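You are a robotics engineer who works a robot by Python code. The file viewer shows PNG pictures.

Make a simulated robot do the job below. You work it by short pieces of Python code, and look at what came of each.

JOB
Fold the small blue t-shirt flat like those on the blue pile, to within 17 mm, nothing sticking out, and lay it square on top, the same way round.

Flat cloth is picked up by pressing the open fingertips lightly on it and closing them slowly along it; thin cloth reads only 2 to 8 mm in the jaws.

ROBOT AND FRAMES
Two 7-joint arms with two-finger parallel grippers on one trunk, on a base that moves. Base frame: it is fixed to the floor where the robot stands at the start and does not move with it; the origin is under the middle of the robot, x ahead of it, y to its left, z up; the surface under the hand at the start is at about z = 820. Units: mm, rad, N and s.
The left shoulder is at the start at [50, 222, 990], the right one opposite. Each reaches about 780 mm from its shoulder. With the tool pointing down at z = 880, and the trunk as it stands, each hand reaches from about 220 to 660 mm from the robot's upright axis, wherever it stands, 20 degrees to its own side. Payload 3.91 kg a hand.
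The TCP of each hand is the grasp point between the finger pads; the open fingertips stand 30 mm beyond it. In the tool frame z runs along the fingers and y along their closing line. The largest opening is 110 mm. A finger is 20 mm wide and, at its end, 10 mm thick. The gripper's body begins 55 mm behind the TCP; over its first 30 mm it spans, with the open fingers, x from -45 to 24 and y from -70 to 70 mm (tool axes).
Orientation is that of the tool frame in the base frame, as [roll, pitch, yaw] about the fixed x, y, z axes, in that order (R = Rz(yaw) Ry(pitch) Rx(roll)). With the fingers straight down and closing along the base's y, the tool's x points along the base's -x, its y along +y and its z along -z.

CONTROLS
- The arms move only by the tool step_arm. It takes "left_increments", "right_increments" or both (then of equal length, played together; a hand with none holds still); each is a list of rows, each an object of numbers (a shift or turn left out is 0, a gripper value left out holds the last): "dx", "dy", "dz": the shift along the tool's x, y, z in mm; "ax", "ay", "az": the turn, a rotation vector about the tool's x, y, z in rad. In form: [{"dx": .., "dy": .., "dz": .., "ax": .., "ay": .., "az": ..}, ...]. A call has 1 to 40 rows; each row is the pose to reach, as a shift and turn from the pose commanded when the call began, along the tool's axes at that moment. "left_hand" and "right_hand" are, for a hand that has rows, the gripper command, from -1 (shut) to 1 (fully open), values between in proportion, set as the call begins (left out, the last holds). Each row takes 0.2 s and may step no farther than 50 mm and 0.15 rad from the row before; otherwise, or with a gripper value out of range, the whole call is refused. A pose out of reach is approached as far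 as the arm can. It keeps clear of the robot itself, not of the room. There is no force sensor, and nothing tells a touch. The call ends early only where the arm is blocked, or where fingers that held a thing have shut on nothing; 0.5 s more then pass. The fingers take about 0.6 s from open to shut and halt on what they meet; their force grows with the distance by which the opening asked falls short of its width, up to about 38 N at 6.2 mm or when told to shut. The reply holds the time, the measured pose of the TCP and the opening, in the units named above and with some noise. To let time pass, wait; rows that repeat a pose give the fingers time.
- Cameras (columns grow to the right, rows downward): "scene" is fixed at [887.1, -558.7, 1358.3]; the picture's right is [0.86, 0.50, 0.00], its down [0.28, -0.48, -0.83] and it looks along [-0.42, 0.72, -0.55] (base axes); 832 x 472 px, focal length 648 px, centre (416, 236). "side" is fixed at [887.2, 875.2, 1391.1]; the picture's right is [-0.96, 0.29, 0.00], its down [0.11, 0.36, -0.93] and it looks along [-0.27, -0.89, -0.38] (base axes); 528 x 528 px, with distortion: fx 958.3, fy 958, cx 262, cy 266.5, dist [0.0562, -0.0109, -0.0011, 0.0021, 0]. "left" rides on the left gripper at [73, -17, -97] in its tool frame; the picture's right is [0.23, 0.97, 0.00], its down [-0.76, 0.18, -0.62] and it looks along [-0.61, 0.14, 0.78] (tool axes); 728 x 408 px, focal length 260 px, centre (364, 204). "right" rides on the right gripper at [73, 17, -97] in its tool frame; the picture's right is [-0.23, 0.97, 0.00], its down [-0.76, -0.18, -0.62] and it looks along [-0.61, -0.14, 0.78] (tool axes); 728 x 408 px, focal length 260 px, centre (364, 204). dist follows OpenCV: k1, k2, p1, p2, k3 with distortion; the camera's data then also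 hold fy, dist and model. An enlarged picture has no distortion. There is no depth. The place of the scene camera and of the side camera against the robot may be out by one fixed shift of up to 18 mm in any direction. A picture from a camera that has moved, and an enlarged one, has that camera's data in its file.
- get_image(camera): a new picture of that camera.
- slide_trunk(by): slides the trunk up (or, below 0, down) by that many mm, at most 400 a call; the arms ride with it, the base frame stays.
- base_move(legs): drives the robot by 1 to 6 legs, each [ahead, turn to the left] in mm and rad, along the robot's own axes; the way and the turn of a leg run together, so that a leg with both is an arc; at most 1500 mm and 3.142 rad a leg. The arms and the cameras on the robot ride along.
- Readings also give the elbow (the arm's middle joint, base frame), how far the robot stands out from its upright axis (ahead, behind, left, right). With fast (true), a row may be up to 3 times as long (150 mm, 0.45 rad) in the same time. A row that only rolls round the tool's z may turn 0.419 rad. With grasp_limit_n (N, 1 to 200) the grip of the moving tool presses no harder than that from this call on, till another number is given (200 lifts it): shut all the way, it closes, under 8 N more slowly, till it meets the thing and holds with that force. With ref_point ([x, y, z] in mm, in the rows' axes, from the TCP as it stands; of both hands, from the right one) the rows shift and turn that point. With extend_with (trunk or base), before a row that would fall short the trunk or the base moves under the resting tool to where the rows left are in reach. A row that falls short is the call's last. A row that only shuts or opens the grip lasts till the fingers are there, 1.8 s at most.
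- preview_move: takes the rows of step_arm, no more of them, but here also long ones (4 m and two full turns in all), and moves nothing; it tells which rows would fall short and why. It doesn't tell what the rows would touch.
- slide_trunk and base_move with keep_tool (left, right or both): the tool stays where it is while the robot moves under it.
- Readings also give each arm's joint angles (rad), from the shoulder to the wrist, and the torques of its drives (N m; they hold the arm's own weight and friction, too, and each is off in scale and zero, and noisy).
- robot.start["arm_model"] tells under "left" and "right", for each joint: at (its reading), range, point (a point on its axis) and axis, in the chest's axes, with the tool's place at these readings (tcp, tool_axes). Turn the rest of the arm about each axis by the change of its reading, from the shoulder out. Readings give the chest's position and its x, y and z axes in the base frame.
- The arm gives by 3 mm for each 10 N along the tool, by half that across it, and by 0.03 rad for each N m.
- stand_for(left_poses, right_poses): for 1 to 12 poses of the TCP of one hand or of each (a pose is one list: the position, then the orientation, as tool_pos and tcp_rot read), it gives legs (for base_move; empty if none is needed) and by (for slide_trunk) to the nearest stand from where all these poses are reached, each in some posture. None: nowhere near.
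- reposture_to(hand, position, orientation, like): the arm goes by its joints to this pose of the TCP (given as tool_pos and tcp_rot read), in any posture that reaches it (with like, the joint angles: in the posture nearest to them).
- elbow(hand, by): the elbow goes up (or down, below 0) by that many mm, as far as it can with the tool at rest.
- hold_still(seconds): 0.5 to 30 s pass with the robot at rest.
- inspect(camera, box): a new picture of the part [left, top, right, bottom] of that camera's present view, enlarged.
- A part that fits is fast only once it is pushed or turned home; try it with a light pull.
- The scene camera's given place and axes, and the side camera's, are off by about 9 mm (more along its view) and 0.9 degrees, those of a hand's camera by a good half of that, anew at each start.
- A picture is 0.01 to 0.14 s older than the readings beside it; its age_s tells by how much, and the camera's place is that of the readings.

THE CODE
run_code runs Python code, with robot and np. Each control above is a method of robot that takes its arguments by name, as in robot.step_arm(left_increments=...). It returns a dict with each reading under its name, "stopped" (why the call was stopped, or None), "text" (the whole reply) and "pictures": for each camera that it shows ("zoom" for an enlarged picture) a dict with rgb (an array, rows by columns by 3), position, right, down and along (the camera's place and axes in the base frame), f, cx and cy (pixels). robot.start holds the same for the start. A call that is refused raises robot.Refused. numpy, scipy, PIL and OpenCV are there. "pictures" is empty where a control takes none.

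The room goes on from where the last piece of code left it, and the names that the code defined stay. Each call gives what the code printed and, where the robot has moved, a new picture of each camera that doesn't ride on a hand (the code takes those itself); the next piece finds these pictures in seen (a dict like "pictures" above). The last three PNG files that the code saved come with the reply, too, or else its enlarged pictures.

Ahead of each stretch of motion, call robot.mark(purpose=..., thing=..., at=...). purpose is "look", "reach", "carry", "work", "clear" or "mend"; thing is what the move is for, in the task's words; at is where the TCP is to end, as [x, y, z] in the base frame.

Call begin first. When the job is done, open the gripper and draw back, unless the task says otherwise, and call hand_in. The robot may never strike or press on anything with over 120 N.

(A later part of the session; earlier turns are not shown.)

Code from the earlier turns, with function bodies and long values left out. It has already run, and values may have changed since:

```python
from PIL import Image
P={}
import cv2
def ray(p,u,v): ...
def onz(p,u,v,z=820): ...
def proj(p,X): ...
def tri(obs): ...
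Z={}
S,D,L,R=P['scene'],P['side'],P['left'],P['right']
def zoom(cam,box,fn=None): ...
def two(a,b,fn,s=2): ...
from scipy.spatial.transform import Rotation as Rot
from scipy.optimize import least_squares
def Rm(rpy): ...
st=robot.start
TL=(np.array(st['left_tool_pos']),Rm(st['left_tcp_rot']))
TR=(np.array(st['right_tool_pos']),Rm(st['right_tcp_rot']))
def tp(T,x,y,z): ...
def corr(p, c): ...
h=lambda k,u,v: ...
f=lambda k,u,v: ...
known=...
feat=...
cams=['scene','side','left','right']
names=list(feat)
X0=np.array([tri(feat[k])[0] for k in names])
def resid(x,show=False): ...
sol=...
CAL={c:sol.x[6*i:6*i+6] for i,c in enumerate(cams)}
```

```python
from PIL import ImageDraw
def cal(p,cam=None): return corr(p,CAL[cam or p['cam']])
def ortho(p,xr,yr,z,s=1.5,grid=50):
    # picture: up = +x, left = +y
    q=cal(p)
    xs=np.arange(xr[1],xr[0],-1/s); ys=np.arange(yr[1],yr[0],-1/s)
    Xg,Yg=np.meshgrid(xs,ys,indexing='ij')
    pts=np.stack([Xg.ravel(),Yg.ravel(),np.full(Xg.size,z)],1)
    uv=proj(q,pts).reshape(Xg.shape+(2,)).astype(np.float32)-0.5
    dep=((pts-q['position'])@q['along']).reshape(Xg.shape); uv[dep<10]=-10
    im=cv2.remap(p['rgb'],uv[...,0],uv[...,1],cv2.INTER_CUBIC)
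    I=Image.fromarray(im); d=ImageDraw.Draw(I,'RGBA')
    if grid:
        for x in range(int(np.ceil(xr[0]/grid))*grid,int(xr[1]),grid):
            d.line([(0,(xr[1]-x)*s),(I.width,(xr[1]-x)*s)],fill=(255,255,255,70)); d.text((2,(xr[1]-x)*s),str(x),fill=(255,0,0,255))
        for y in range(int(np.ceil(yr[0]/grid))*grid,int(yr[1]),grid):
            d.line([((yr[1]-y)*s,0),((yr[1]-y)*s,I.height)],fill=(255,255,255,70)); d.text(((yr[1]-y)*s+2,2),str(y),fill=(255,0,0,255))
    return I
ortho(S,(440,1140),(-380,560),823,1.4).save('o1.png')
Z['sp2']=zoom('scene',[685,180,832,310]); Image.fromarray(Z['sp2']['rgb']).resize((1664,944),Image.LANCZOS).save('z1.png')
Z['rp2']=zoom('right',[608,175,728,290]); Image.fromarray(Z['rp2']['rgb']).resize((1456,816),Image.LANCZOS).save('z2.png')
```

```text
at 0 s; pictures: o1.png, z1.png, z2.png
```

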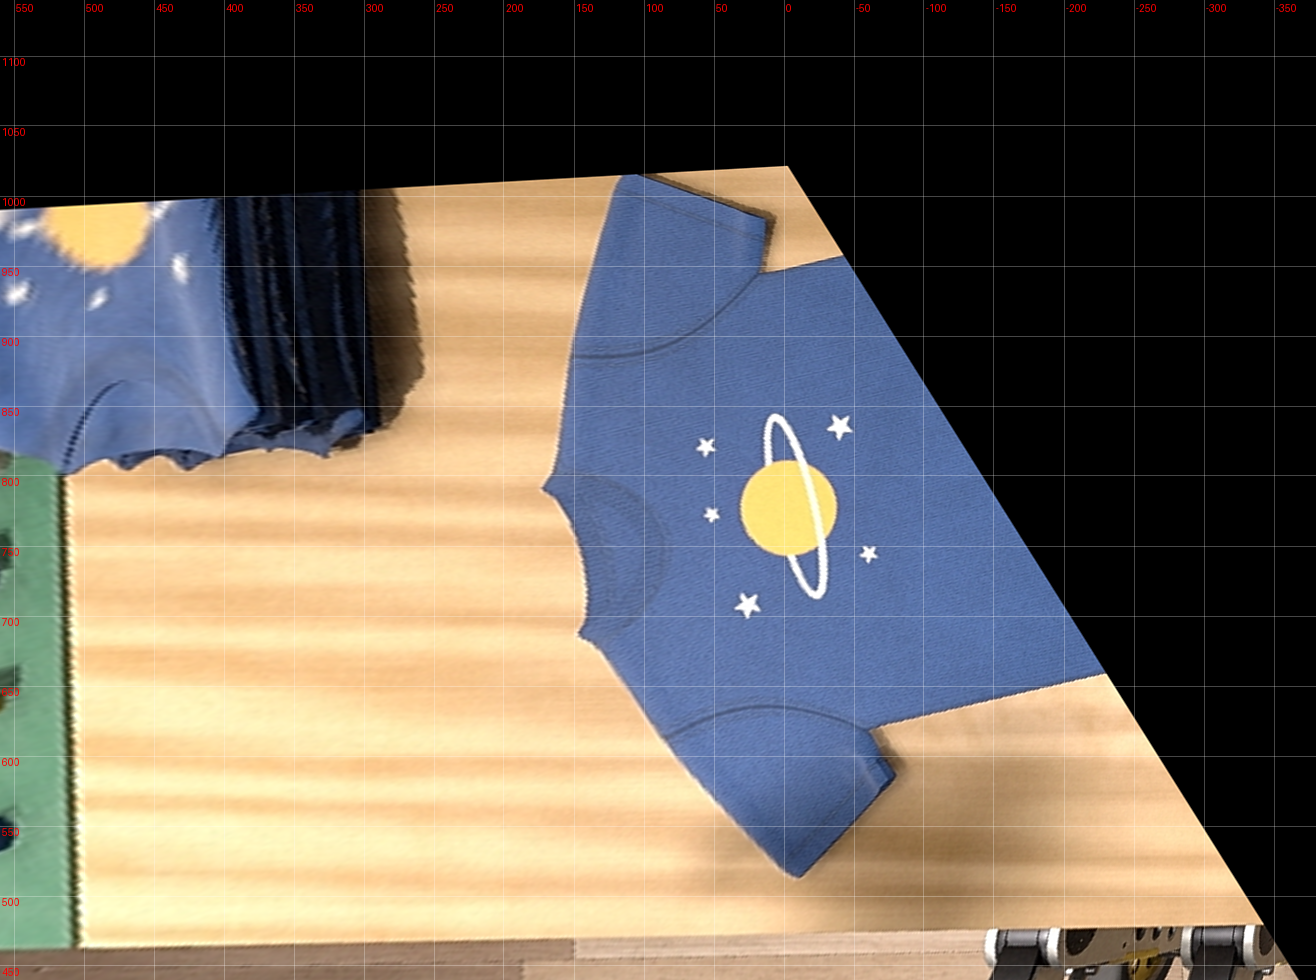

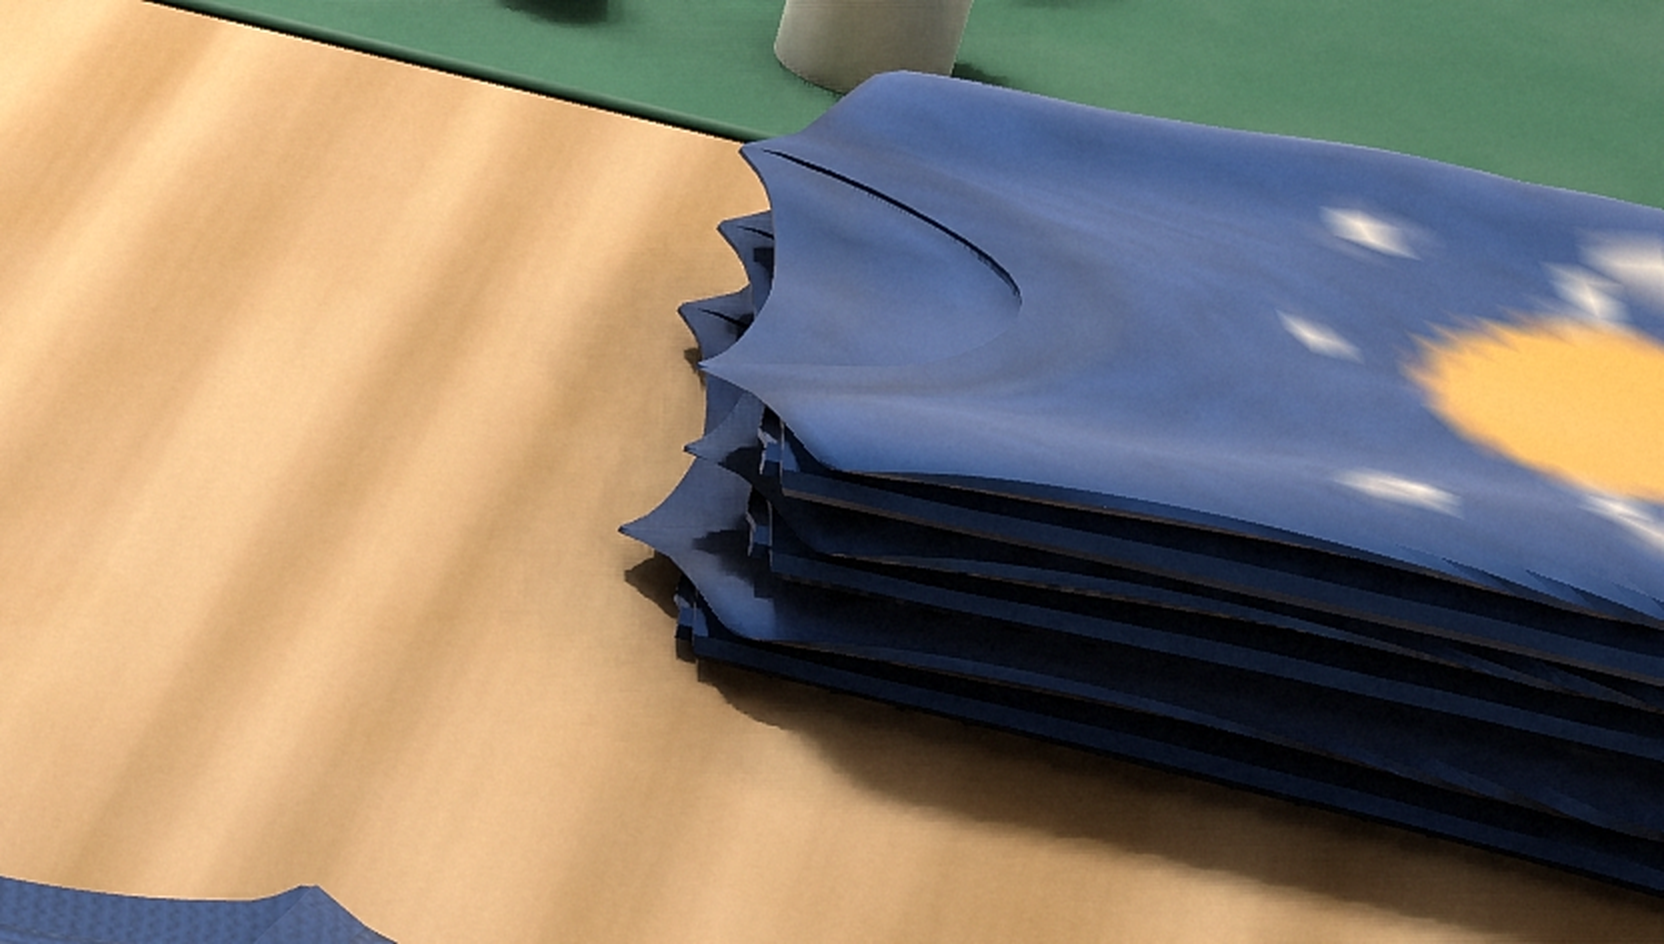

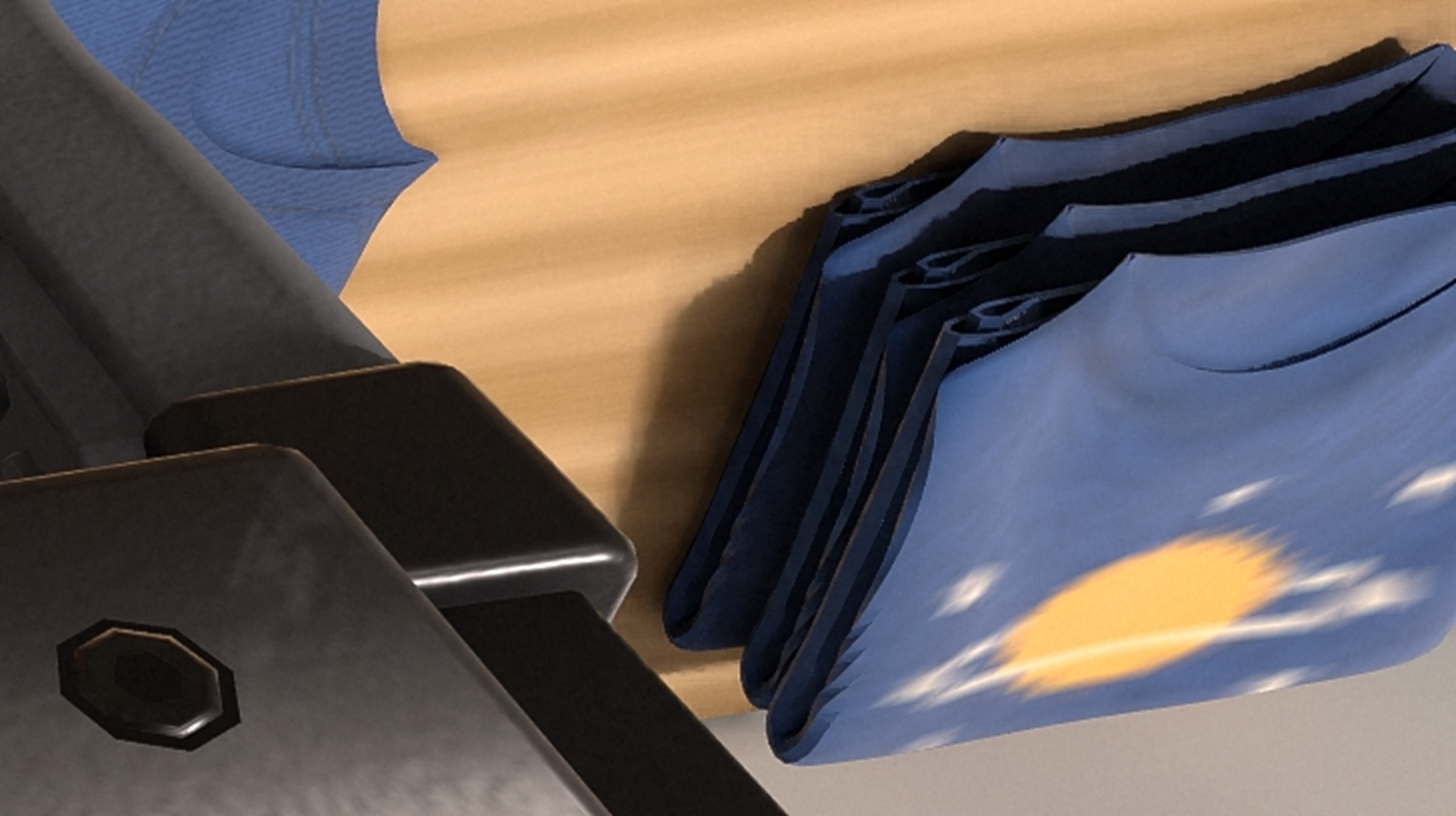

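```python
def T2(obs): return tri([(cal(p),u,v) for p,u,v in obs])
def OZ(o,z): return onz(cal(o[0]),o[1],o[2],z)
for k,o in {
 'top peakR':[h('sp2',700,366),h('rp2',1132,253)],
 'mid peakR':[h('sp2',684,449),h('rp2',1069,205)],
 'bot peakR':[h('sp2',618,530),h('rp2',1001,138)],
 'bot peakL':[h('sp2',678,308),h('rp2',1441,44)],
 'top shoulderR':[h('sp2',835,470),h('rp2',945,378)],
 'bot shoulderR':[h('sp2',760,640),h('rp2',824,262)],
 'top hemR':[h('sp2',785,480),h('rp2',946,325)],
 'bot hemR':[h('sp2',697,645),h('rp2',835,200)],
 'starUM':[h('sp2',1318,336),h('rp2',1238,496)],
 'starUR':[h('sp2',1400,490),h('rp2',968,590)],
 'starUL':[h('sp2',1372,232),h('rp2',1430,484)],
 'scoop':[h('sp2',1020,305),h('rp2',1240,372)],
}.items(): print(k,*T2(o))
for z in (870,875,880):
    print(z,'peakL',OZ(h('sp2',740,148),z),'shL',OZ(h('sp2',890,72),z),'left edge',OZ(h('sp2',1100,115),z),OZ(h('sp2',1400,154),z),OZ(h('sp2',1660,208),z))
    print('  right edge',OZ(h('sp2',1100,503),z),OZ(h('sp2',1400,560),z),OZ(h('sp2',1660,620),z))
    print('  far',OZ(h('rp2',795,765),z),OZ(h('rp2',1100,712),z),OZ(h('rp2',1420,658),z))
print('bottom right edge',OZ(h('sp2',700,660),821),OZ(h('sp2',1200,775),821),OZ(h('sp2',1660,890),821))
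print('bottom far',OZ(h('rp2',668,625),826),OZ(h('rp2',680,648),835))
print('L view', OZ(h('L2',178,660),825),OZ(h('L2',493,686),825),OZ(h('L2',245,645),835),OZ(h('L2',428,666),835))
print('far table',OZ(h('rp2',720,717),820),OZ((R,1240/2,554/2),820))
print('shirt: armpitN',OZ(f('ss',127,259),823),'armpitF',OZ(f('c',413,296),823),'slvF bot',OZ(f('c',621,392),826),'slvF top',OZ(f('c',835,135),823))
print('shoulder seam',OZ(f('ss',217,140),823),OZ(f('ss',621,221),823))
print('hem',OZ(h('R2',1012,812),822),OZ((R,755/2,528/2),822),OZ(f('d2',0,340),822))
```

```text
top peakR [819.8 314.9 871.4] [array([-0.2,  0.4]), array([0.5, 0.2])]
mid peakR [821.1 317.9 850.9] [array([ 0.1, -0.2]), array([-0.2, -0.1])]
bot peakR [813.5 315.4 830. ] [array([ 0.2, -0.4]), array([-0.4, -0.2])]
bot peakL [805.1 413.4 830.5] [array([ 0.4, -0.8]), array([-1. , -0.4])]
top shoulderR [850.4 279.2 877.6] [array([ 0.4, -0.7]), array([-0.7, -0.3])]
bot shoulderR [846.4 280.9 835.3] [array([-0.1,  0.2]), array([0.2, 0.1])]
top hemR [842.1 284.9 868.1] [array([-1.1,  2. ]), array([2., 1.])]
bot hemR [835.1 288.9 824. ] [array([-1.4,  2.3]), array([2.2, 1.1])]
starUM [922.6 382.1 878.1] [array([ 0.3, -0.6]), array([-0.6, -0.3])]
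starUR [941.6 317.5 884. ] [array([ 0.2, -0.4]), array([-0.3, -0.2])]
starUL [927.1 429.7 880. ] [array([ 0.2, -0.4]), array([-0.5, -0.2])]
scoop [870.1 360.3 877.2] [array([-2.,  4.]), array([4.4, 2.1])]
870 peakL [808.1 416.  870. ] shL [829.2 470.4 870. ] left edge [871.8 474.3 870. ] [929.4 490.6 870. ] [978.7 494.5 870. ]
  right edge [895.  307.3 870. ] [945.7 316.8 870. ] [988.5 320.8 870. ]
  far [1053.5  323.7  870. ] [1044.8  409.5  870. ] [1037.   495.1  870. ]
875 peakL [808.9 405.9 875. ] shL [829.8 459.8 875. ] left edge [872.  463.6 875. ] [929.  479.7 875. ] [977.8 483.6 875. ]
  right edge [894.9 298.3 875. ] [945.1 307.7 875. ] [987.5 311.7 875. ]
  far [1044.2  316.6  875. ] [1035.6  401.2  875. ] [1028.   485.7  875. ]
880 peakL [809.7 395.8 880. ] shL [830.4 449.1 880. ] left edge [872.1 452.9 880. ] [928.6 468.9 880. ] [976.8 472.7 880. ]
  right edge [894.8 289.3 880. ] [944.5 298.6 880. ] [986.5 302.5 880. ]
  far [1034.9  309.5  880. ] [1026.4  392.9  880. ] [1018.9  476.2  880. ]
bottom right edge [836.6 290.6 821. ] [926.5 302.6 821. ] [1004.4  309.9  821. ]
bottom far [1031.2  308.5  826. ] [1031.7  306.1  835. ]
L view [838.9 284.2 825. ] [820.9 456.2 825. ] [807.1 307.7 835. ] [801.5 405.1 835. ]
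far table [1105.3  354.7  820. ] [1107.2  345.1  820. ]
shirt: armpitN [618.6 -60.7 823. ] armpitF [945.5  17.8 823. ] slvF bot [983.6  10.3 826. ] slvF top [1016.   114.4  823. ]
shoulder seam [612.6  86.9 823. ] [885.9 152.6 823. ]
hem [ 769.2 -295.5  822. ] [ 898.7 -265.4  822. ] [ 861.9 -283.5  822. ]
at 0 s; pictures: none, as the robot has not moved
```

```python
Z['body']=zoom('scene',[0,180,400,472]); Image.fromarray(Z['body']['rgb']).resize((1664,944),Image.LANCZOS).save('z1.png')
Z['Ltop']=zoom('left',[60,0,420,100]); Image.fromarray(Z['Ltop']['rgb']).save('z2.png')
print(robot.start['text'])
print(robot.stand_for(left_poses=[[660,99,850,-3.1416,0,-3.1416+0.23],[880,110,850,-3.1416,0,-3.1416]],right_poses=[[751,-280,850,-3.1416,0,-3.1416],[900,-280,850,-3.1416,0,-3.1416]]))
```

```text
t: 0.0
left_tool_pos: [473.1, 111.9, 1087.3]
left_tcp_rot: [-3.142, 0.0, -3.14]
left_grip_width: 110.0
left_joint angles: [2.478, 0.218, -2.206, 1.079, -0.649, 1.735, -2.499]
left_joint torques: [10.71, 0.83, 2.41, -4.83, 0.21, 0.06, 0.06]
left_elbow: [240.0, 271.0, 1214.0]
right_tool_pos: [466.7, -202.1, 1131.3]
right_tcp_rot: [3.142, 0.002, -3.142]
right_grip_width: 110.0
right_joint angles: [2.576, 0.332, -2.332, 1.004, -0.648, 1.859, -2.707]
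right_joint torques: [10.81, -1.16, 3.2, -3.75, 0.04, 0.03, -0.04]
right_elbow: [215.0, -306.0, 1224.0]
trunk travel left (down, up): [-232.0, 251.0]
robot x, y, heading: [-2.8, 3.4, 0.004]
stands out: [520.0, 290.0, 350.0, 380.0]
chest position: [0.0, -0.0, 989.9]
chest axes: [[1.0, 0.0, 0.0], [0.0, 1.0, 0.0], [0.0, 0.0, 1.0]]
{'stopped': None, 'text': 'legs: [[375.0, 0.0]]\nby: -100.0', 'legs': [[375.0, 0.0]], 'by': -100.0, 'pictures': {}}
at 0 s; pictures: scene, side, z1.png, z2.png
```

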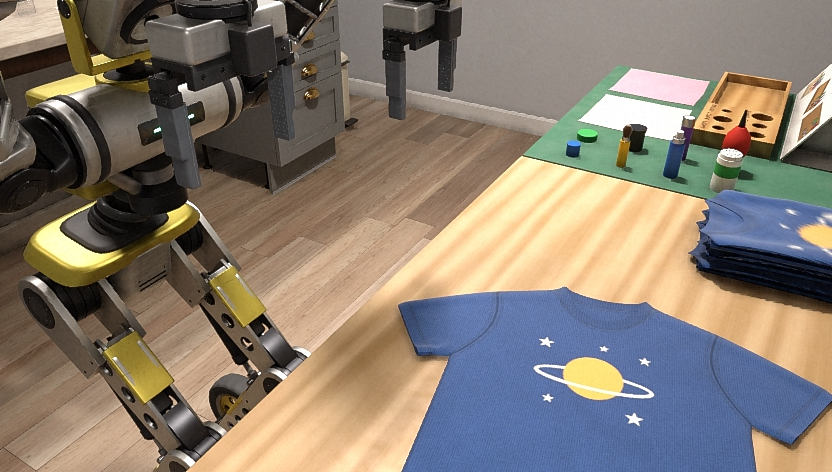

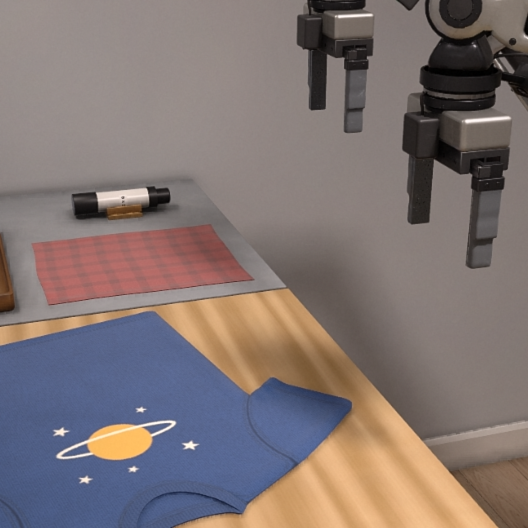

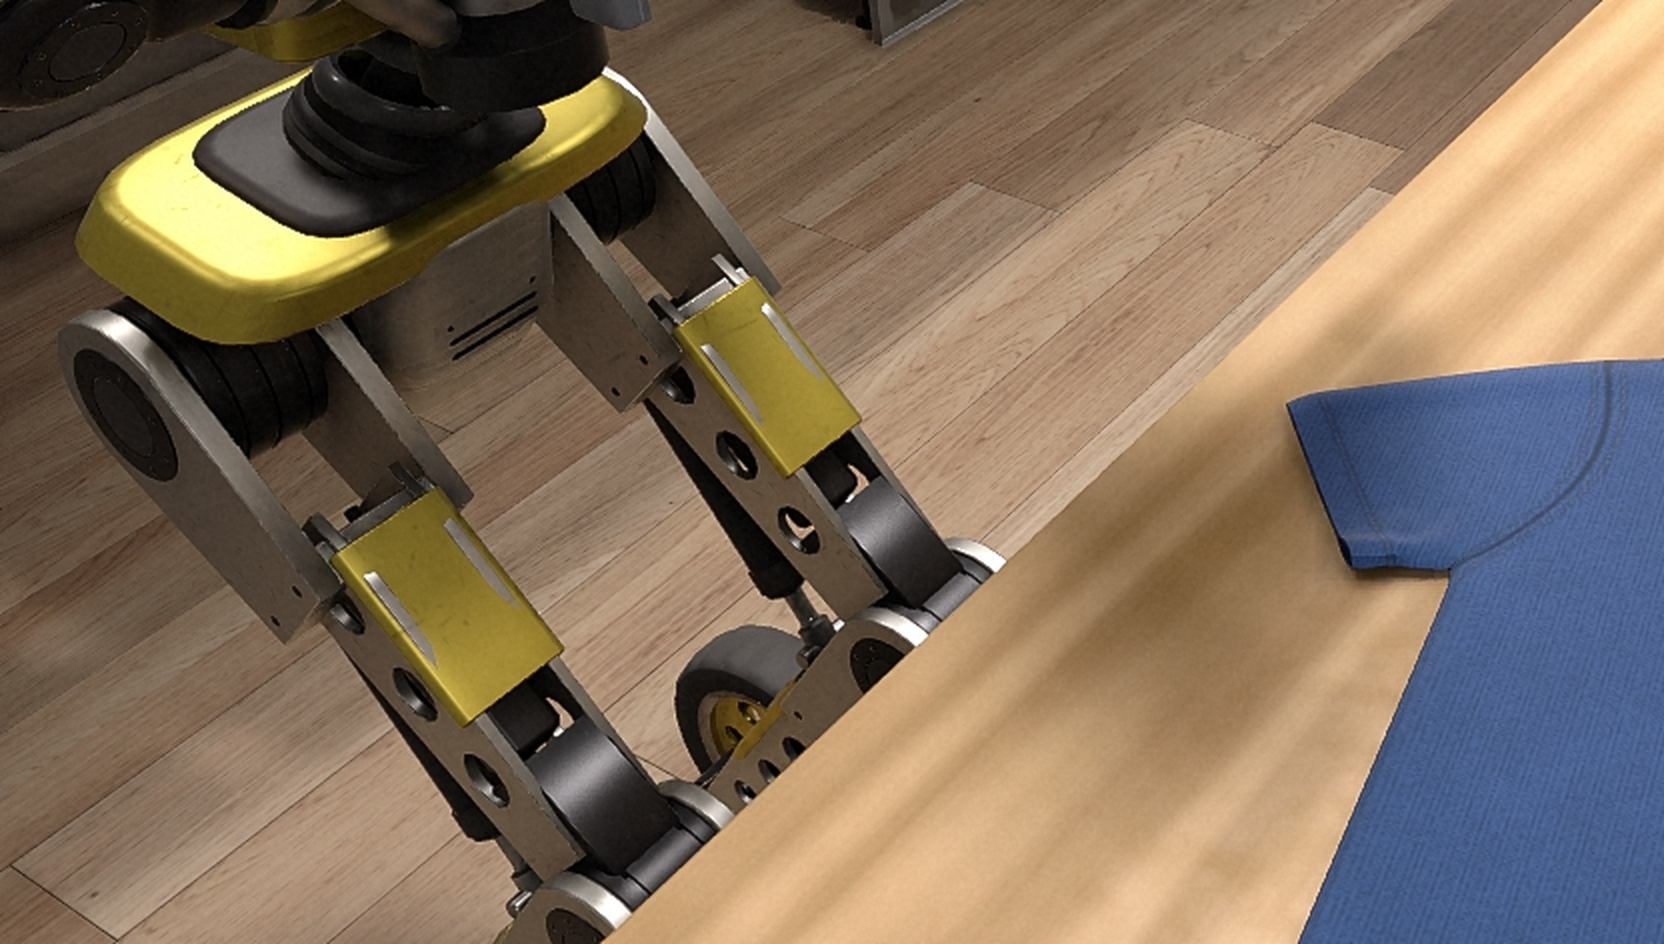

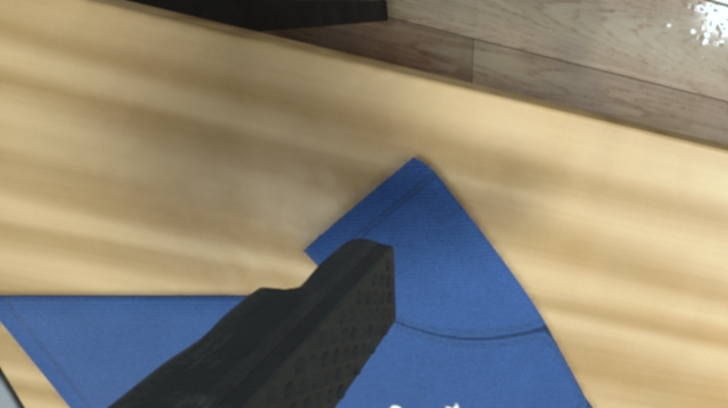

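```python
def sym(a,b):
    o,d1=ray(cal(a[0]),a[1],a[2]); o,d2=ray(cal(b[0]),b[1],b[2])
    M=np.diag([1,-1,1.]); A=np.stack([d1,-M@d2],1); t=np.linalg.lstsq(A,M@o-o,rcond=None)[0]
    return o+t[0]*d1, o+t[1]*d2
for k,(a,b) in {'cover top outer':((333,557),(754,277)),'cover top inner':((438,487),(674,330)),'cover bot outer':((466,724),(862,420)),'cover bot inner':((563,650),(788,477)),
 'knee outer':((590,880),(975,545)),'knee inner':((700,790),(890,615)),'hip front':((262,340),(645,120))}.items():
    print(k,*sym(h('body',*a),h('body',*b)))
print('feet', OZ((L,905/2,112/2),0),OZ((L,1200/2,190/2),0),OZ((R,655/2,97/2),0),OZ((R,683/2,87/2),0),OZ((R,437/2,165/2),0))
print('dark', OZ(f('Ltop',387,20),0),OZ(f('Ltop',387,20),100),OZ(f('Ltop',260,30),100))
Z['Rtop']=zoom('right',[180,0,460,120]); Image.fromarray(Z['Rtop']['rgb']).save('z1.png')
Z['Ltop2']=zoom('left',[420,20,728,160]); Image.fromarray(Z['Ltop2']['rgb']).save('z2.png')
print(proj(cal(L),[[467,-202,1101],[393,-185,1228],[467,-140,1190]]))
```

```text
cover top outer [   4.3 -152.1  599. ] [  4.3 152.1 599. ]
cover top inner [  3.8 -85.8 598.6] [  3.8  85.8 598.7]
cover bot outer [  82.9 -151.6  518.7] [ 83.4 151.6 518.2]
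cover bot inner [ 82.5 -86.7 517.7] [ 82.7  86.7 517.6]
knee outer [ 164.1 -155.2  451. ] [165.7 155.2 449.7]
knee inner [165.3 -79.1 447.9] [162.8  79.  449.9]
hip front [ -40.8 -129.6  709. ] [-42.  129.6 710.7]
feet [507.  471.5   0. ] [ 500.8 1151.6    0. ] [ 522.1 -356.6    0. ] [ 518.3 -296.     0. ] [ 536.1 -861.4    0. ]
dark [ 535.  -300.8    0. ] [ 524.2 -267.   100. ] [ 585.4 -473.   100. ]
[[-1161.3   -68.6]
 [ 1143.2   286.8]
 [ 6898.6  -123.4]]
at 0 s; pictures: z1.png, z2.png
```

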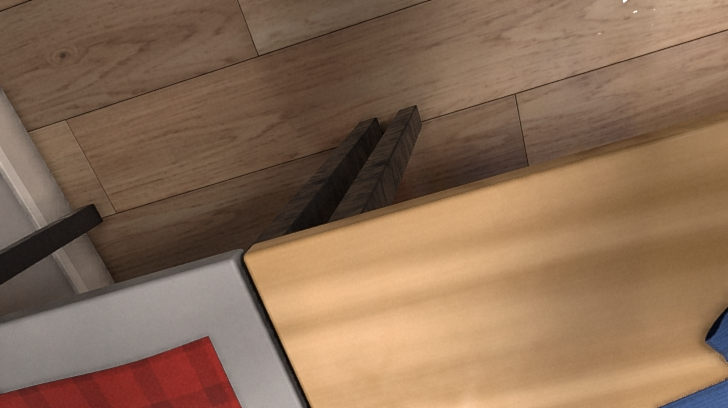

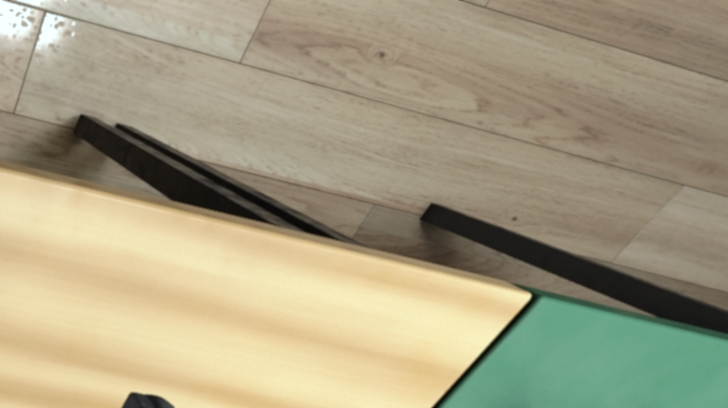

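```python
from scipy.spatial.transform import Slerp
AM=robot.start['arm_model']
def fk(hand,q):
    m=AM[hand]; Rr=np.eye(3); t=np.zeros(3); pts=[]
    for i in range(7):
        p=np.array(m['point'][i]); a=np.array(m['axis'][i]); a=a/np.linalg.norm(a)
        pts.append(Rr@p+t)
        Ri=Rot.from_rotvec(a*(q[i]-m['at'][i])).as_matrix()
        t=Rr@(p-Ri@p)+t; Rr=Rr@Ri
    return Rr@np.array(m['tcp'])+t, Rr@np.array(m['tool_axes']).T, pts
def Rz(a): return Rot.from_euler('z',a).as_matrix()
rad=np.radians
def toolR(xang,tilt=0,tdir=0):
    # fingers down, tool x at azimuth xang (deg); then fingers lean by tilt (deg) to point toward azimuth tdir
    x=np.array([np.cos(rad(xang)),np.sin(rad(xang)),0]); z=np.array([0,0,-1.]); R0=np.stack([x,np.cross(z,x),z],1)
    d=np.array([np.cos(rad(tdir)),np.sin(rad(tdir)),0])
    return Rot.from_rotvec(np.cross(z,d)*rad(tilt)).as_matrix()@R0
def ik(hand,pos,Rw,base,q0=None):
    bx,by,bh,bz=base
    Rb=Rz(rad(bh)); p=Rb.T@(np.array(pos)-[bx,by,bz]); Rt=Rb.T@Rw
    m=AM[hand]; lo,hi=np.array(m['range']).T; q0=np.array(m['at']) if q0 is None else q0
    def r(q):
        a,b,_=fk(hand,q); return np.r_[a-p,200*Rot.from_matrix(b@Rt.T).as_rotvec(),0.5*(q-q0)]
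    s=least_squares(r,np.clip(q0,lo+1e-3,hi-1e-3),bounds=(lo,hi))
    return s.x,np.linalg.norm(s.fun[:6]),[Rb@x+[bx,by,bz] for x in fk(hand,s.x)[2]]
np.set_printoptions(precision=2)
for hand,xa,pos in [('left',103.5,[837,141,851]),('right',283.5,[928,-238,851]),('left',283.5,[837,141,851]),('right',103.5,[928,-238,851])]:
    q=None
    for s in np.linspace(0,1,8):
        q,e,pts=ik(hand,pos,toolR(180+(xa-180)*s),(320,60,8,990),q)
    print(hand,xa,q,round(e,1),pts[3])
import inspect as _i
print([m for m in dir(robot) if not m.startswith('_')])
print(robot.preview_move(left_increments=[{'dz':100},{'dz':230,'az':1.3}],right_increments=[{'dz':100},{'dz':270,'az':-1.7}])['text'])
```

```text
left 103.5 [ 1.82  0.22 -1.77  1.55 -1.57  1.38 -3.  ] 87.3 [ 615.76  373.24 1058.73]
right 283.5 [ 2.19  0.8  -2.57  1.88 -2.15  0.88 -3.  ] 188.5 [ 611.32 -332.11 1101.56]
left 283.5 [ 2.17 -0.16 -2.57  1.09 -0.42  1.16 -0.83] 0.0 [ 595.63  264.72 1139.72]
right 103.5 [ 2.08  0.6  -2.57  0.97 -0.82  1.32 -1.61] 0.0 [ 648.14 -278.25 1099.28]
['Refused', 'start']
left hand would fall short: row 2 (row 2: joint 7 at its end (1 is at the shoulder); short by 37.0 mm and 0.367 rad; another posture of the arm reaches the last pose; with extend_with the robot looks for a place from which the rows are in reach)
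right hand would fall short: row 2 (row 2: joint 6, 7 at its end (1 is at the shoulder); short by 91.0 mm and 0.925 rad; another posture of the arm reaches the last pose; with extend_with the robot looks for a place from which the rows are in reach)
at 0 s; pictures: scene, side
```

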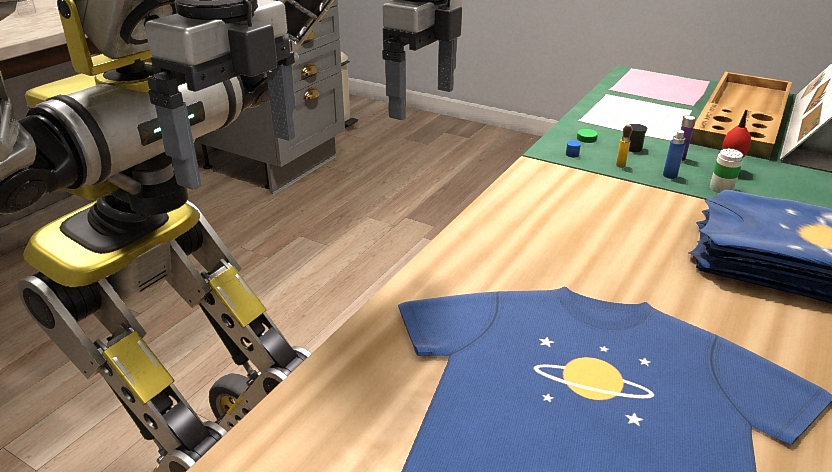

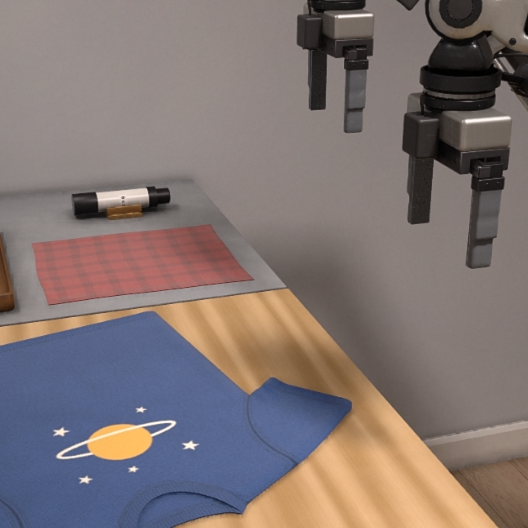

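```python
print('waist',[np.round(o+d*(0-o[1])/d[1]) for o,d in [ray(cal(Z['body']),u/2,v/2) for u,v in [(605,55),(420,75),(512,85),(400,150)]]])
def U(a): return np.array([np.cos(rad(a)),np.sin(rad(a)),0])
UP=np.array([0,0,1.])
def pose(tip,Rw): return (np.array(tip,float)-30*Rw[:,2],Rw)
def frame(C,th):
    n=U(th); e=U(th-90)
    return lambda u,v,z: np.array([C[0],C[1],0])+u*e+v*n+z*UP
def lean(R0,tilt,tdir): return Rot.from_rotvec(np.cross([0,0,-1.],U(tdir))*rad(tilt)).as_matrix()@R0
F0=frame((739.1,160.75),103.5)
def chk(name,Lp,Rp,base,Q):
    s=name+' '+str(base)
    for hand,(p,Rw) in (('left',Lp),('right',Rp)):
        q,e,pts=ik(hand,p,Rw,base,Q.get(hand)); Q[hand]=q
        s+=f"\n    {hand[0]} err {e:.0f} reach {np.linalg.norm(pts[5]-pts[1]):.0f} q {q} elbow {np.round(pts[3])}"
    print(s)
Q={'left':np.array([2.17,-0.16,-2.4,1.09,-0.42,1.16,-0.83]),'right':np.array([2.08,0.6,-2.4,0.97,-0.82,1.32,-1.61])}
B=(325,90,8,990)
th=100; C1=(635,255); F1=frame(C1,th)
chk('G1',pose(F0(91,-50,821),toolR(283.5)),pose(F0(91,-432,821),toolR(103.5)),B,Q)
chk('top',pose(F1(290,-50,1170),toolR(th+180,40,th-90)),pose(F1(290,-432,1170),toolR(th,40,th-90)),B,Q)
chk('mid',pose(F1(120,-50,980),toolR(th+180,35,th-90)),pose(F1(120,-432,980),toolR(th,35,th-90)),B,Q)
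chk('lay1',pose(F1(-66,-50,830),toolR(th+180,20,th-90)),pose(F1(-66,-432,830),toolR(th,20,th-90)),B,Q)
chk('G2',pose(F1(225,-120,821),toolR(th+180)),pose(F1(140,-432,821),toolR(th)),B,Q)
chk('lay2',pose(F1(-25,-120,840),toolR(th+180,20,th-90)),pose(F1(60,-432,835),toolR(th,20,th-90)),B,Q)
for B2 in [(325,90,-15,990)]:
  chk('G3',pose(F1(-60,-415,821),toolR(th-90,15,th-90)),pose(F1(60,-415,821),toolR(th-90,15,th+90)),B2,Q)
for B2 in [(325,90,8,990),(325,90,25,990)]:
  chk('G4',pose(F1(-60,-60,821),toolR(th-90,15,th-90)),pose(F1(60,-60,821),toolR(th-90,15,th+90)),B2,Q)
FP=frame((814,364),6.6)
for B2 in [(325,90,20,990),(385,115,18,990)]:
  chk('land',pose(FP(-60,225,1050),lean(toolR(-83.4,15,-83.4),55,6.6)),pose(FP(60,225,1050),lean(toolR(-83.4,15,96.6),55,6.6)),B2,Q)
  chk('lay4',pose(FP(-60,70,895),lean(toolR(-83.4,15,-83.4),45,6.6)),pose(FP(60,70,895),lean(toolR(-83.4,15,96.6),45,6.6)),B2,Q)
```

```text
waist [array([107.,   0., 861.]), array([-52.,   0., 801.]), array([ 27.,   0., 819.]), array([-89.,   0., 741.])]
G1 (325, 90, 8, 990)
    l err 0 reach 531 q [ 2.13 -0.22 -2.5   1.02 -0.46  1.2  -0.76] elbow [ 604.  276. 1129.]
    r err 0 reach 538 q [ 2.07  0.68 -2.5   0.96 -0.9   1.35 -1.64] elbow [ 646. -268. 1091.]
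top (325, 90, 8, 990)
    l err 0 reach 573 q [ 2.49 -0.1  -2.54  0.58 -0.6   1.32 -1.12] elbow [ 539.  302. 1215.]
    r err 0 reach 570 q [ 2.45  0.37 -2.34  0.61 -0.86  1.33 -1.51] elbow [ 608. -190. 1198.]
mid (325, 90, 8, 990)
    l err 0 reach 358 q [ 2.97  0.07 -2.54  1.97 -0.8   0.69 -0.45] elbow [ 410.  335. 1280.]
    r err 0 reach 347 q [ 2.91  1.06 -2.56  2.01 -1.37  1.13 -0.86] elbow [ 493. -367. 1138.]
lay1 (325, 90, 8, 990)
    l err 2 reach 219 q [ 2.97 -0.03 -2.27  2.51 -0.98  0.46  0.21] elbow [ 411.  302. 1280.]
    r err 24 reach 219 q [ 2.97  1.91 -2.53  2.51 -1.61  1.85 -0.84] elbow [ 446. -405.  901.]
G2 (325, 90, 8, 990)
    l err 0 reach 555 q [ 1.95 -0.1  -2.28  0.8  -0.77  1.36 -0.86] elbow [ 626.  310. 1086.]
    r err 0 reach 446 q [ 2.13  0.86 -2.23  1.55 -1.21  1.38 -1.06] elbow [ 615. -310. 1089.]
lay2 (325, 90, 8, 990)
    l err 0 reach 296 q [ 2.78 -0.1  -2.19  2.22 -0.97  0.65  0.17] elbow [ 464.  289. 1261.]
    r err 0 reach 298 q [ 2.3   1.35 -2.17  2.21 -1.63  1.33 -0.76] elbow [ 513. -397. 1036.]
G3 (325, 90, -15, 990)
    l err 0 reach 495 q [ 2.08 -0.4  -1.91  1.27 -1.19  1.35  1.99] elbow [ 624.  101. 1114.]
    r err 0 reach 508 q [ 1.92  0.25 -2.05  1.18 -1.01  1.61  0.36] elbow [ 570. -264. 1082.]
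G4 (325, 90, 8, 990)
    l err 0 reach 238 q [ 2.25  0.35 -1.89  2.44 -1.43  1.17  2.04] elbow [ 556.  431. 1165.]
    r err 0 reach 493 q [ 1.98 -0.05 -1.98  1.28 -0.8   1.42  1.09] elbow [ 674.  -51. 1099.]
G4 (325, 90, 25, 990)
    l err 0 reach 292 q [ 2.18  0.13 -1.82  2.24 -1.43  1.14  1.79] elbow [ 492.  434. 1157.]
    r err 0 reach 429 q [ 2.08  0.34 -2.11  1.64 -0.82  1.3   1.27] elbow [ 730.  -57. 1122.]
land (325, 90, 20, 990)
    l err 17 reach 587 q [ 1.86  0.01 -1.49  0.14 -1.19  0.92 -1.88] elbow [ 569.  398. 1077.]
    r err 0 reach 587 q [ 1.97 -0.26 -2.32  0.19 -1.03  0.88  2.16] elbow [ 668.   74. 1088.]
lay4 (325, 90, 20, 990)
    l err 0 reach 456 q [ 1.79  0.73 -1.72  1.5  -1.57  0.78 -1.09] elbow [ 449.  567. 1039.]
    r err 17 reach 471 q [ 2.39 -0.15 -2.57  1.42 -1.16  0.51  3.  ] elbow [ 629.   23. 1192.]
land (385, 115, 18, 990)
    l err 0 reach 540 q [ 1.91  0.44 -1.56  0.94 -1.42  0.89 -1.37] elbow [ 579.  526. 1083.]
    r err 0 reach 536 q [ 2.34 -0.1  -2.46  0.98 -1.11  0.66  2.63] elbow [ 699.   27. 1185.]
lay4 (385, 115, 18, 990)
    l err 0 reach 384 q [ 1.8   0.94 -1.68  1.85 -1.76  0.85 -0.84] elbow [ 472.  617. 1032.]
    r err 27 reach 430 q [ 2.59 -0.22 -2.57  1.64 -1.    0.43  3.  ] elbow [ 635.   43. 1226.]
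at 0 s; pictures: none, as the robot has not moved
```

```python
def rel_rows(p0,R0,poses):
    rows=[]
    for p,Rw in poses:
        d=R0.T@(np.array(p)-p0); a=Rot.from_matrix(R0.T@Rw).as_rotvec()
        rows.append(dict(dx=float(d[0]),dy=float(d[1]),dz=float(d[2]),ax=float(a[0]),ay=float(a[1]),az=float(a[2])))
    return rows
RD=robot.start
def cur(hand,rd=None):
    rd=rd or RD; return np.array(rd[hand+'_tool_pos'],float),Rm(rd[hand+'_tcp_rot'])
def virt(ps,B):
    x,y,hd=RD['robot x, y, heading']; cz=RD['chest position'][2]
    Rr=Rz(hd)@Rz(rad(B[2])).T
    return [(Rr@(p-[B[0],B[1],B[3]])+[x,y,cz],Rr@Rw) for p,Rw in ps]
def prev(Ls,Rs,B=None):
    if B is not None: Ls,Rs=virt(Ls,B),virt(Rs,B)
    try: return robot.preview_move(left_increments=rel_rows(*cur('left'),Ls),right_increments=rel_rows(*cur('right'),Rs))['text']
    except robot.Refused as e: return 'REFUSED '+str(e)
th=100; C1=(675,230); F1=frame(C1,th)
K={'pre':(pose(F0(91,-50,920),toolR(283.5)),pose(F0(91,-432,920),toolR(103.5))),
'G1':(pose(F0(91,-50,821),toolR(283.5)),pose(F0(91,-432,821),toolR(103.5))),
'top':(pose(F1(250,-50,1170),toolR(th+180,35,th-90)),pose(F1(250,-432,1170),toolR(th,35,th-90))),
'mid':(pose(F1(120,-50,980),toolR(th+180,25,th-90)),pose(F1(120,-432,980),toolR(th,25,th-90))),
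'lay1':(pose(F1(-66,-50,830),toolR(th+180,10,th-90)),pose(F1(-66,-432,830),toolR(th,10,th-90))),
'G2':(pose(F1(225,-120,821),toolR(th+180)),pose(F1(140,-432,821),toolR(th))),
'lay2':(pose(F1(-25,-120,840),toolR(th+180,20,th-90)),pose(F1(60,-432,835),toolR(th,20,th-90)))}
for B in [(335,90,0,1040),(325,90,0,1010)]:
    Q={'left':np.array([2.17,-0.16,-2.4,1.09,-0.42,1.16,-0.83]),'right':np.array([2.08,0.6,-2.4,0.97,-0.82,1.32,-1.61])}
    for k,(a,b) in K.items(): chk(k,a,b,B,Q)
    print(prev([a for a,b in K.values()],[b for a,b in K.values()],B))
```

```text
pre (335, 90, 0, 1040)
    l err 0 reach 498 q [ 2.32 -0.04 -2.54  1.25 -0.44  1.19 -0.7 ] elbow [ 614.  289. 1230.]
    r err 0 reach 563 q [ 2.02  0.44 -2.41  0.71 -0.83  1.51 -1.73] elbow [ 640. -246. 1145.]
G1 (335, 90, 0, 1040)
    l err 0 reach 488 q [ 2.15 -0.05 -2.57  1.31 -0.55  0.98 -0.63] elbow [ 643.  287. 1187.]
    r err 0 reach 554 q [ 1.88  0.47 -2.43  0.81 -0.86  1.29 -1.69] elbow [ 648. -256. 1107.]
top (335, 90, 0, 1040)
    l err 0 reach 534 q [ 2.62  0.06 -2.57  0.99 -0.68  1.22 -0.91] elbow [ 548.  318. 1290.]
    r err 0 reach 579 q [ 2.29  0.25 -2.29  0.47 -0.8   1.37 -1.62] elbow [ 614. -191. 1222.]
mid (335, 90, 0, 1040)
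    l err 0 reach 376 q [ 2.77  0.15 -2.57  1.89 -0.85  0.81 -0.41] elbow [ 509.  347. 1309.]
    r err 0 reach 420 q [ 2.58  0.71 -2.57  1.68 -1.06  0.95 -1.15] elbow [ 522. -318. 1229.]
lay1 (335, 90, 0, 1040)
    l err 0 reach 247 q [ 2.79 -0.16 -2.5   2.41 -0.74  0.31 -0.05] elbow [ 500.  252. 1309.]
    r err 0 reach 275 q [ 2.51  1.31 -2.57  2.3  -1.58  1.25 -0.84] elbow [ 450. -417. 1100.]
G2 (335, 90, 0, 1040)
    l err 0 reach 556 q [ 1.9  -0.07 -2.51  0.79 -0.6   1.24 -0.88] elbow [ 671.  278. 1119.]
    r err 0 reach 504 q [ 1.91  0.58 -2.2   1.21 -1.13  1.28 -1.27] elbow [ 632. -282. 1115.]
lay2 (335, 90, 0, 1040)
    l err 0 reach 304 q [ 2.85 -0.4  -2.43  2.19 -0.63  0.33 -0.01] elbow [ 476.  184. 1293.]
    r err 0 reach 356 q [ 2.1   1.07 -2.21  1.97 -1.64  1.05 -0.85] elbow [ 526. -386. 1108.]
every row is in reach
pre (325, 90, 0, 1010)
    l err 0 reach 514 q [ 2.32 -0.04 -2.52  1.14 -0.43  1.3  -0.73] elbow [ 603.  287. 1201.]
    r err 0 reach 578 q [ 1.98  0.35 -2.39  0.48 -0.81  1.63 -1.81] elbow [ 642. -221. 1109.]
G1 (325, 90, 0, 1010)
    l err 0 reach 499 q [ 2.18 -0.06 -2.57  1.25 -0.5   1.06 -0.68] elbow [ 628.  285. 1166.]
    r err 0 reach 564 q [ 1.88  0.43 -2.41  0.69 -0.84  1.39 -1.74] elbow [ 643. -243. 1081.]
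top (325, 90, 0, 1010)
    l err 0 reach 560 q [ 2.55 -0.   -2.57  0.75 -0.65  1.35 -1.01] elbow [ 554.  301. 1248.]
    r err 12 reach 587 q [ 2.2   0.13 -2.02  0.14 -1.03  1.5  -1.72] elbow [ 621. -153. 1178.]
mid (325, 90, 0, 1010)
    l err 0 reach 397 q [ 2.79  0.15 -2.57  1.79 -0.76  0.88 -0.51] elbow [ 493.  346. 1282.]
    r err 0 reach 440 q [ 2.4   0.82 -2.2   1.58 -1.23  1.2  -1.12] elbow [ 529. -338. 1161.]
lay1 (325, 90, 0, 1010)
    l err 0 reach 257 q [ 2.83 -0.05 -2.48  2.37 -0.66  0.46 -0.17] elbow [ 480.  284. 1288.]
    r err 0 reach 287 q [ 2.44  1.32 -2.38  2.26 -1.5   1.35 -0.88] elbow [ 443. -417. 1068.]
G2 (325, 90, 0, 1010)
    l err 0 reach 567 q [ 1.9  -0.1  -2.51  0.66 -0.58  1.34 -0.93] elbow [ 659.  270. 1090.]
    r err 0 reach 515 q [ 1.91  0.57 -2.11  1.14 -1.16  1.38 -1.3 ] elbow [ 624. -278. 1086.]
lay2 (325, 90, 0, 1010)
    l err 0 reach 313 q [ 2.91 -0.35 -2.44  2.15 -0.45  0.42 -0.23] elbow [ 453.  198. 1274.]
    r err 0 reach 367 q [ 2.09  1.07 -2.1   1.93 -1.58  1.14 -0.91] elbow [ 518. -385. 1079.]
right hand would fall short: row 3 (row 3: joint 4 at its end (1 is at the shoulder); short by 46.0 mm and 0.07 rad; another posture of the arm reaches the last pose; with extend_with the robot looks for a place from which the rows are in reach)
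at 0 s; pictures: scene, side
```

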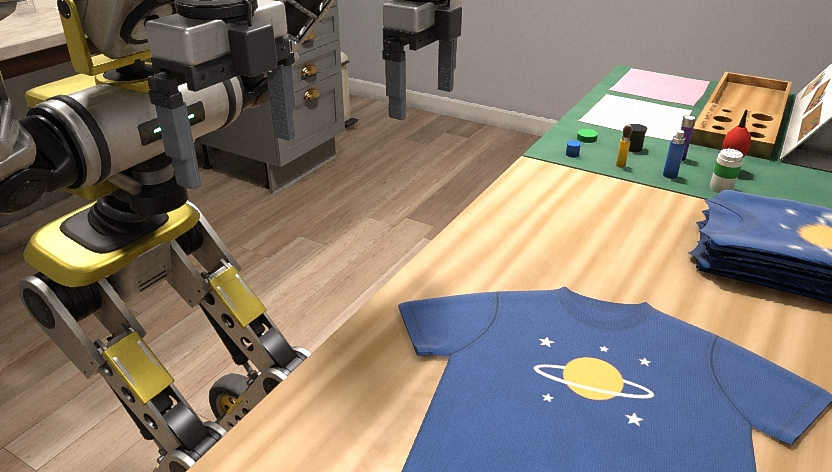

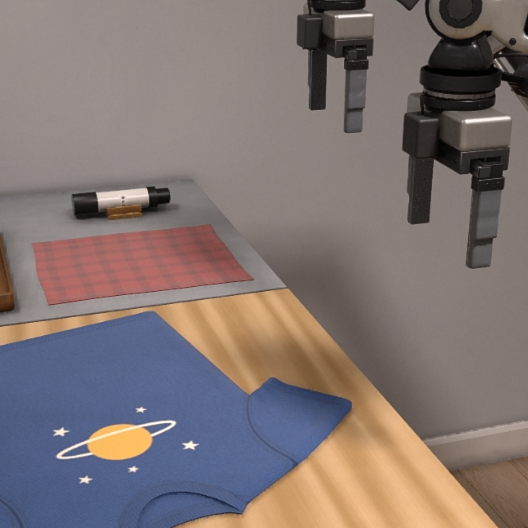

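```python
def upd(r,show=True):
    global RD; RD=r
    if show:
        print('stopped',r['stopped'],'t',r['t'],'base',r['robot x, y, heading'],'chest',r['chest position'])
        for hd in('left','right'): print(' ',hd,r[hd+'_tool_pos'],r[hd+'_tcp_rot'],'w',r[hd+'_grip_width'],'elb',r[hd+'_elbow'],'q',r[hd+'_joint angles'])
    return r
def shot(cam,fn=None,s=2):
    p=robot.get_image(camera=cam)['pictures'][cam]; p['cam']=cam
    if fn: Image.fromarray(p['rgb']).resize((p['rgb'].shape[1]*s,p['rgb'].shape[0]*s),Image.LANCZOS).save(fn)
    return p
robot.mark(purpose='reach',thing='small blue t-shirt',at=[837,133,851])
upd(robot.slide_trunk(by=50))
r=upd(robot.base_move(legs=[[175,0.515],[175,-0.515]]))
print(r['text'])
L1=shot('left','a.png'); R1=shot('right','b.png')
```

```text
stopped None t 1.2 base [-2.8, 3.4, 0.004] chest [0.2, -0.0, 1039.7]
  left [473.5, 112.2, 1136.6] [-3.142, 0.0, -3.14] w 110.0 elb [241.0, 271.0, 1264.0] q [2.477, 0.22, -2.203, 1.079, -0.653, 1.735, -2.498]
  right [467.0, -202.2, 1180.9] [3.14, 0.002, -3.142] w 110.0 elb [215.0, -306.0, 1274.0] q [2.576, 0.333, -2.332, 1.005, -0.648, 1.857, -2.707]
stopped None t 4.8 base [333.3, 83.2, -0.029] chest [335.1, 81.8, 1039.6]
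  left [811.3, 179.2, 1137.5] [3.142, 0.002, 3.112] w 110.0 elb [584.0, 346.0, 1264.0] q [2.477, 0.22, -2.199, 1.079, -0.654, 1.738, -2.496]
  right [794.9, -134.8, 1181.5] [-3.142, 0.002, 3.11] w 110.0 elb [540.0, -230.0, 1274.0] q [2.576, 0.333, -2.328, 1.004, -0.649, 1.861, -2.705]
t: 4.8
left_tool_pos: [811.3, 179.2, 1137.5]
left_tcp_rot: [3.142, 0.002, 3.112]
left_grip_width: 110.0
left_joint angles: [2.477, 0.22, -2.199, 1.079, -0.654, 1.738, -2.496]
left_joint torques: [10.81, 0.94, 2.43, -5.35, 0.24, 0.04, 0.04]
left_elbow: [584.0, 346.0, 1264.0]
right_tool_pos: [794.9, -134.8, 1181.5]
right_tcp_rot: [-3.142, 0.002, 3.11]
right_grip_width: 110.0
right_joint angles: [2.576, 0.333, -2.328, 1.004, -0.649, 1.861, -2.705]
right_joint torques: [10.74, -1.03, 3.55, -3.93, 0.0, 0.04, -0.04]
right_elbow: [540.0, -230.0, 1274.0]
trunk travel left (down, up): [-282.0, 201.0]
robot x, y, heading: [333.3, 83.2, -0.029]
stands out: [520.0, 290.0, 350.0, 380.0]
chest position: [335.1, 81.8, 1039.6]
chest axes: [[0.9995, -0.0314, -0.0001], [0.0314, 0.9995, 0.0001], [0.0001, -0.0001, 1.0]]
at 5 s; pictures: scene, side, a.png, b.png
```

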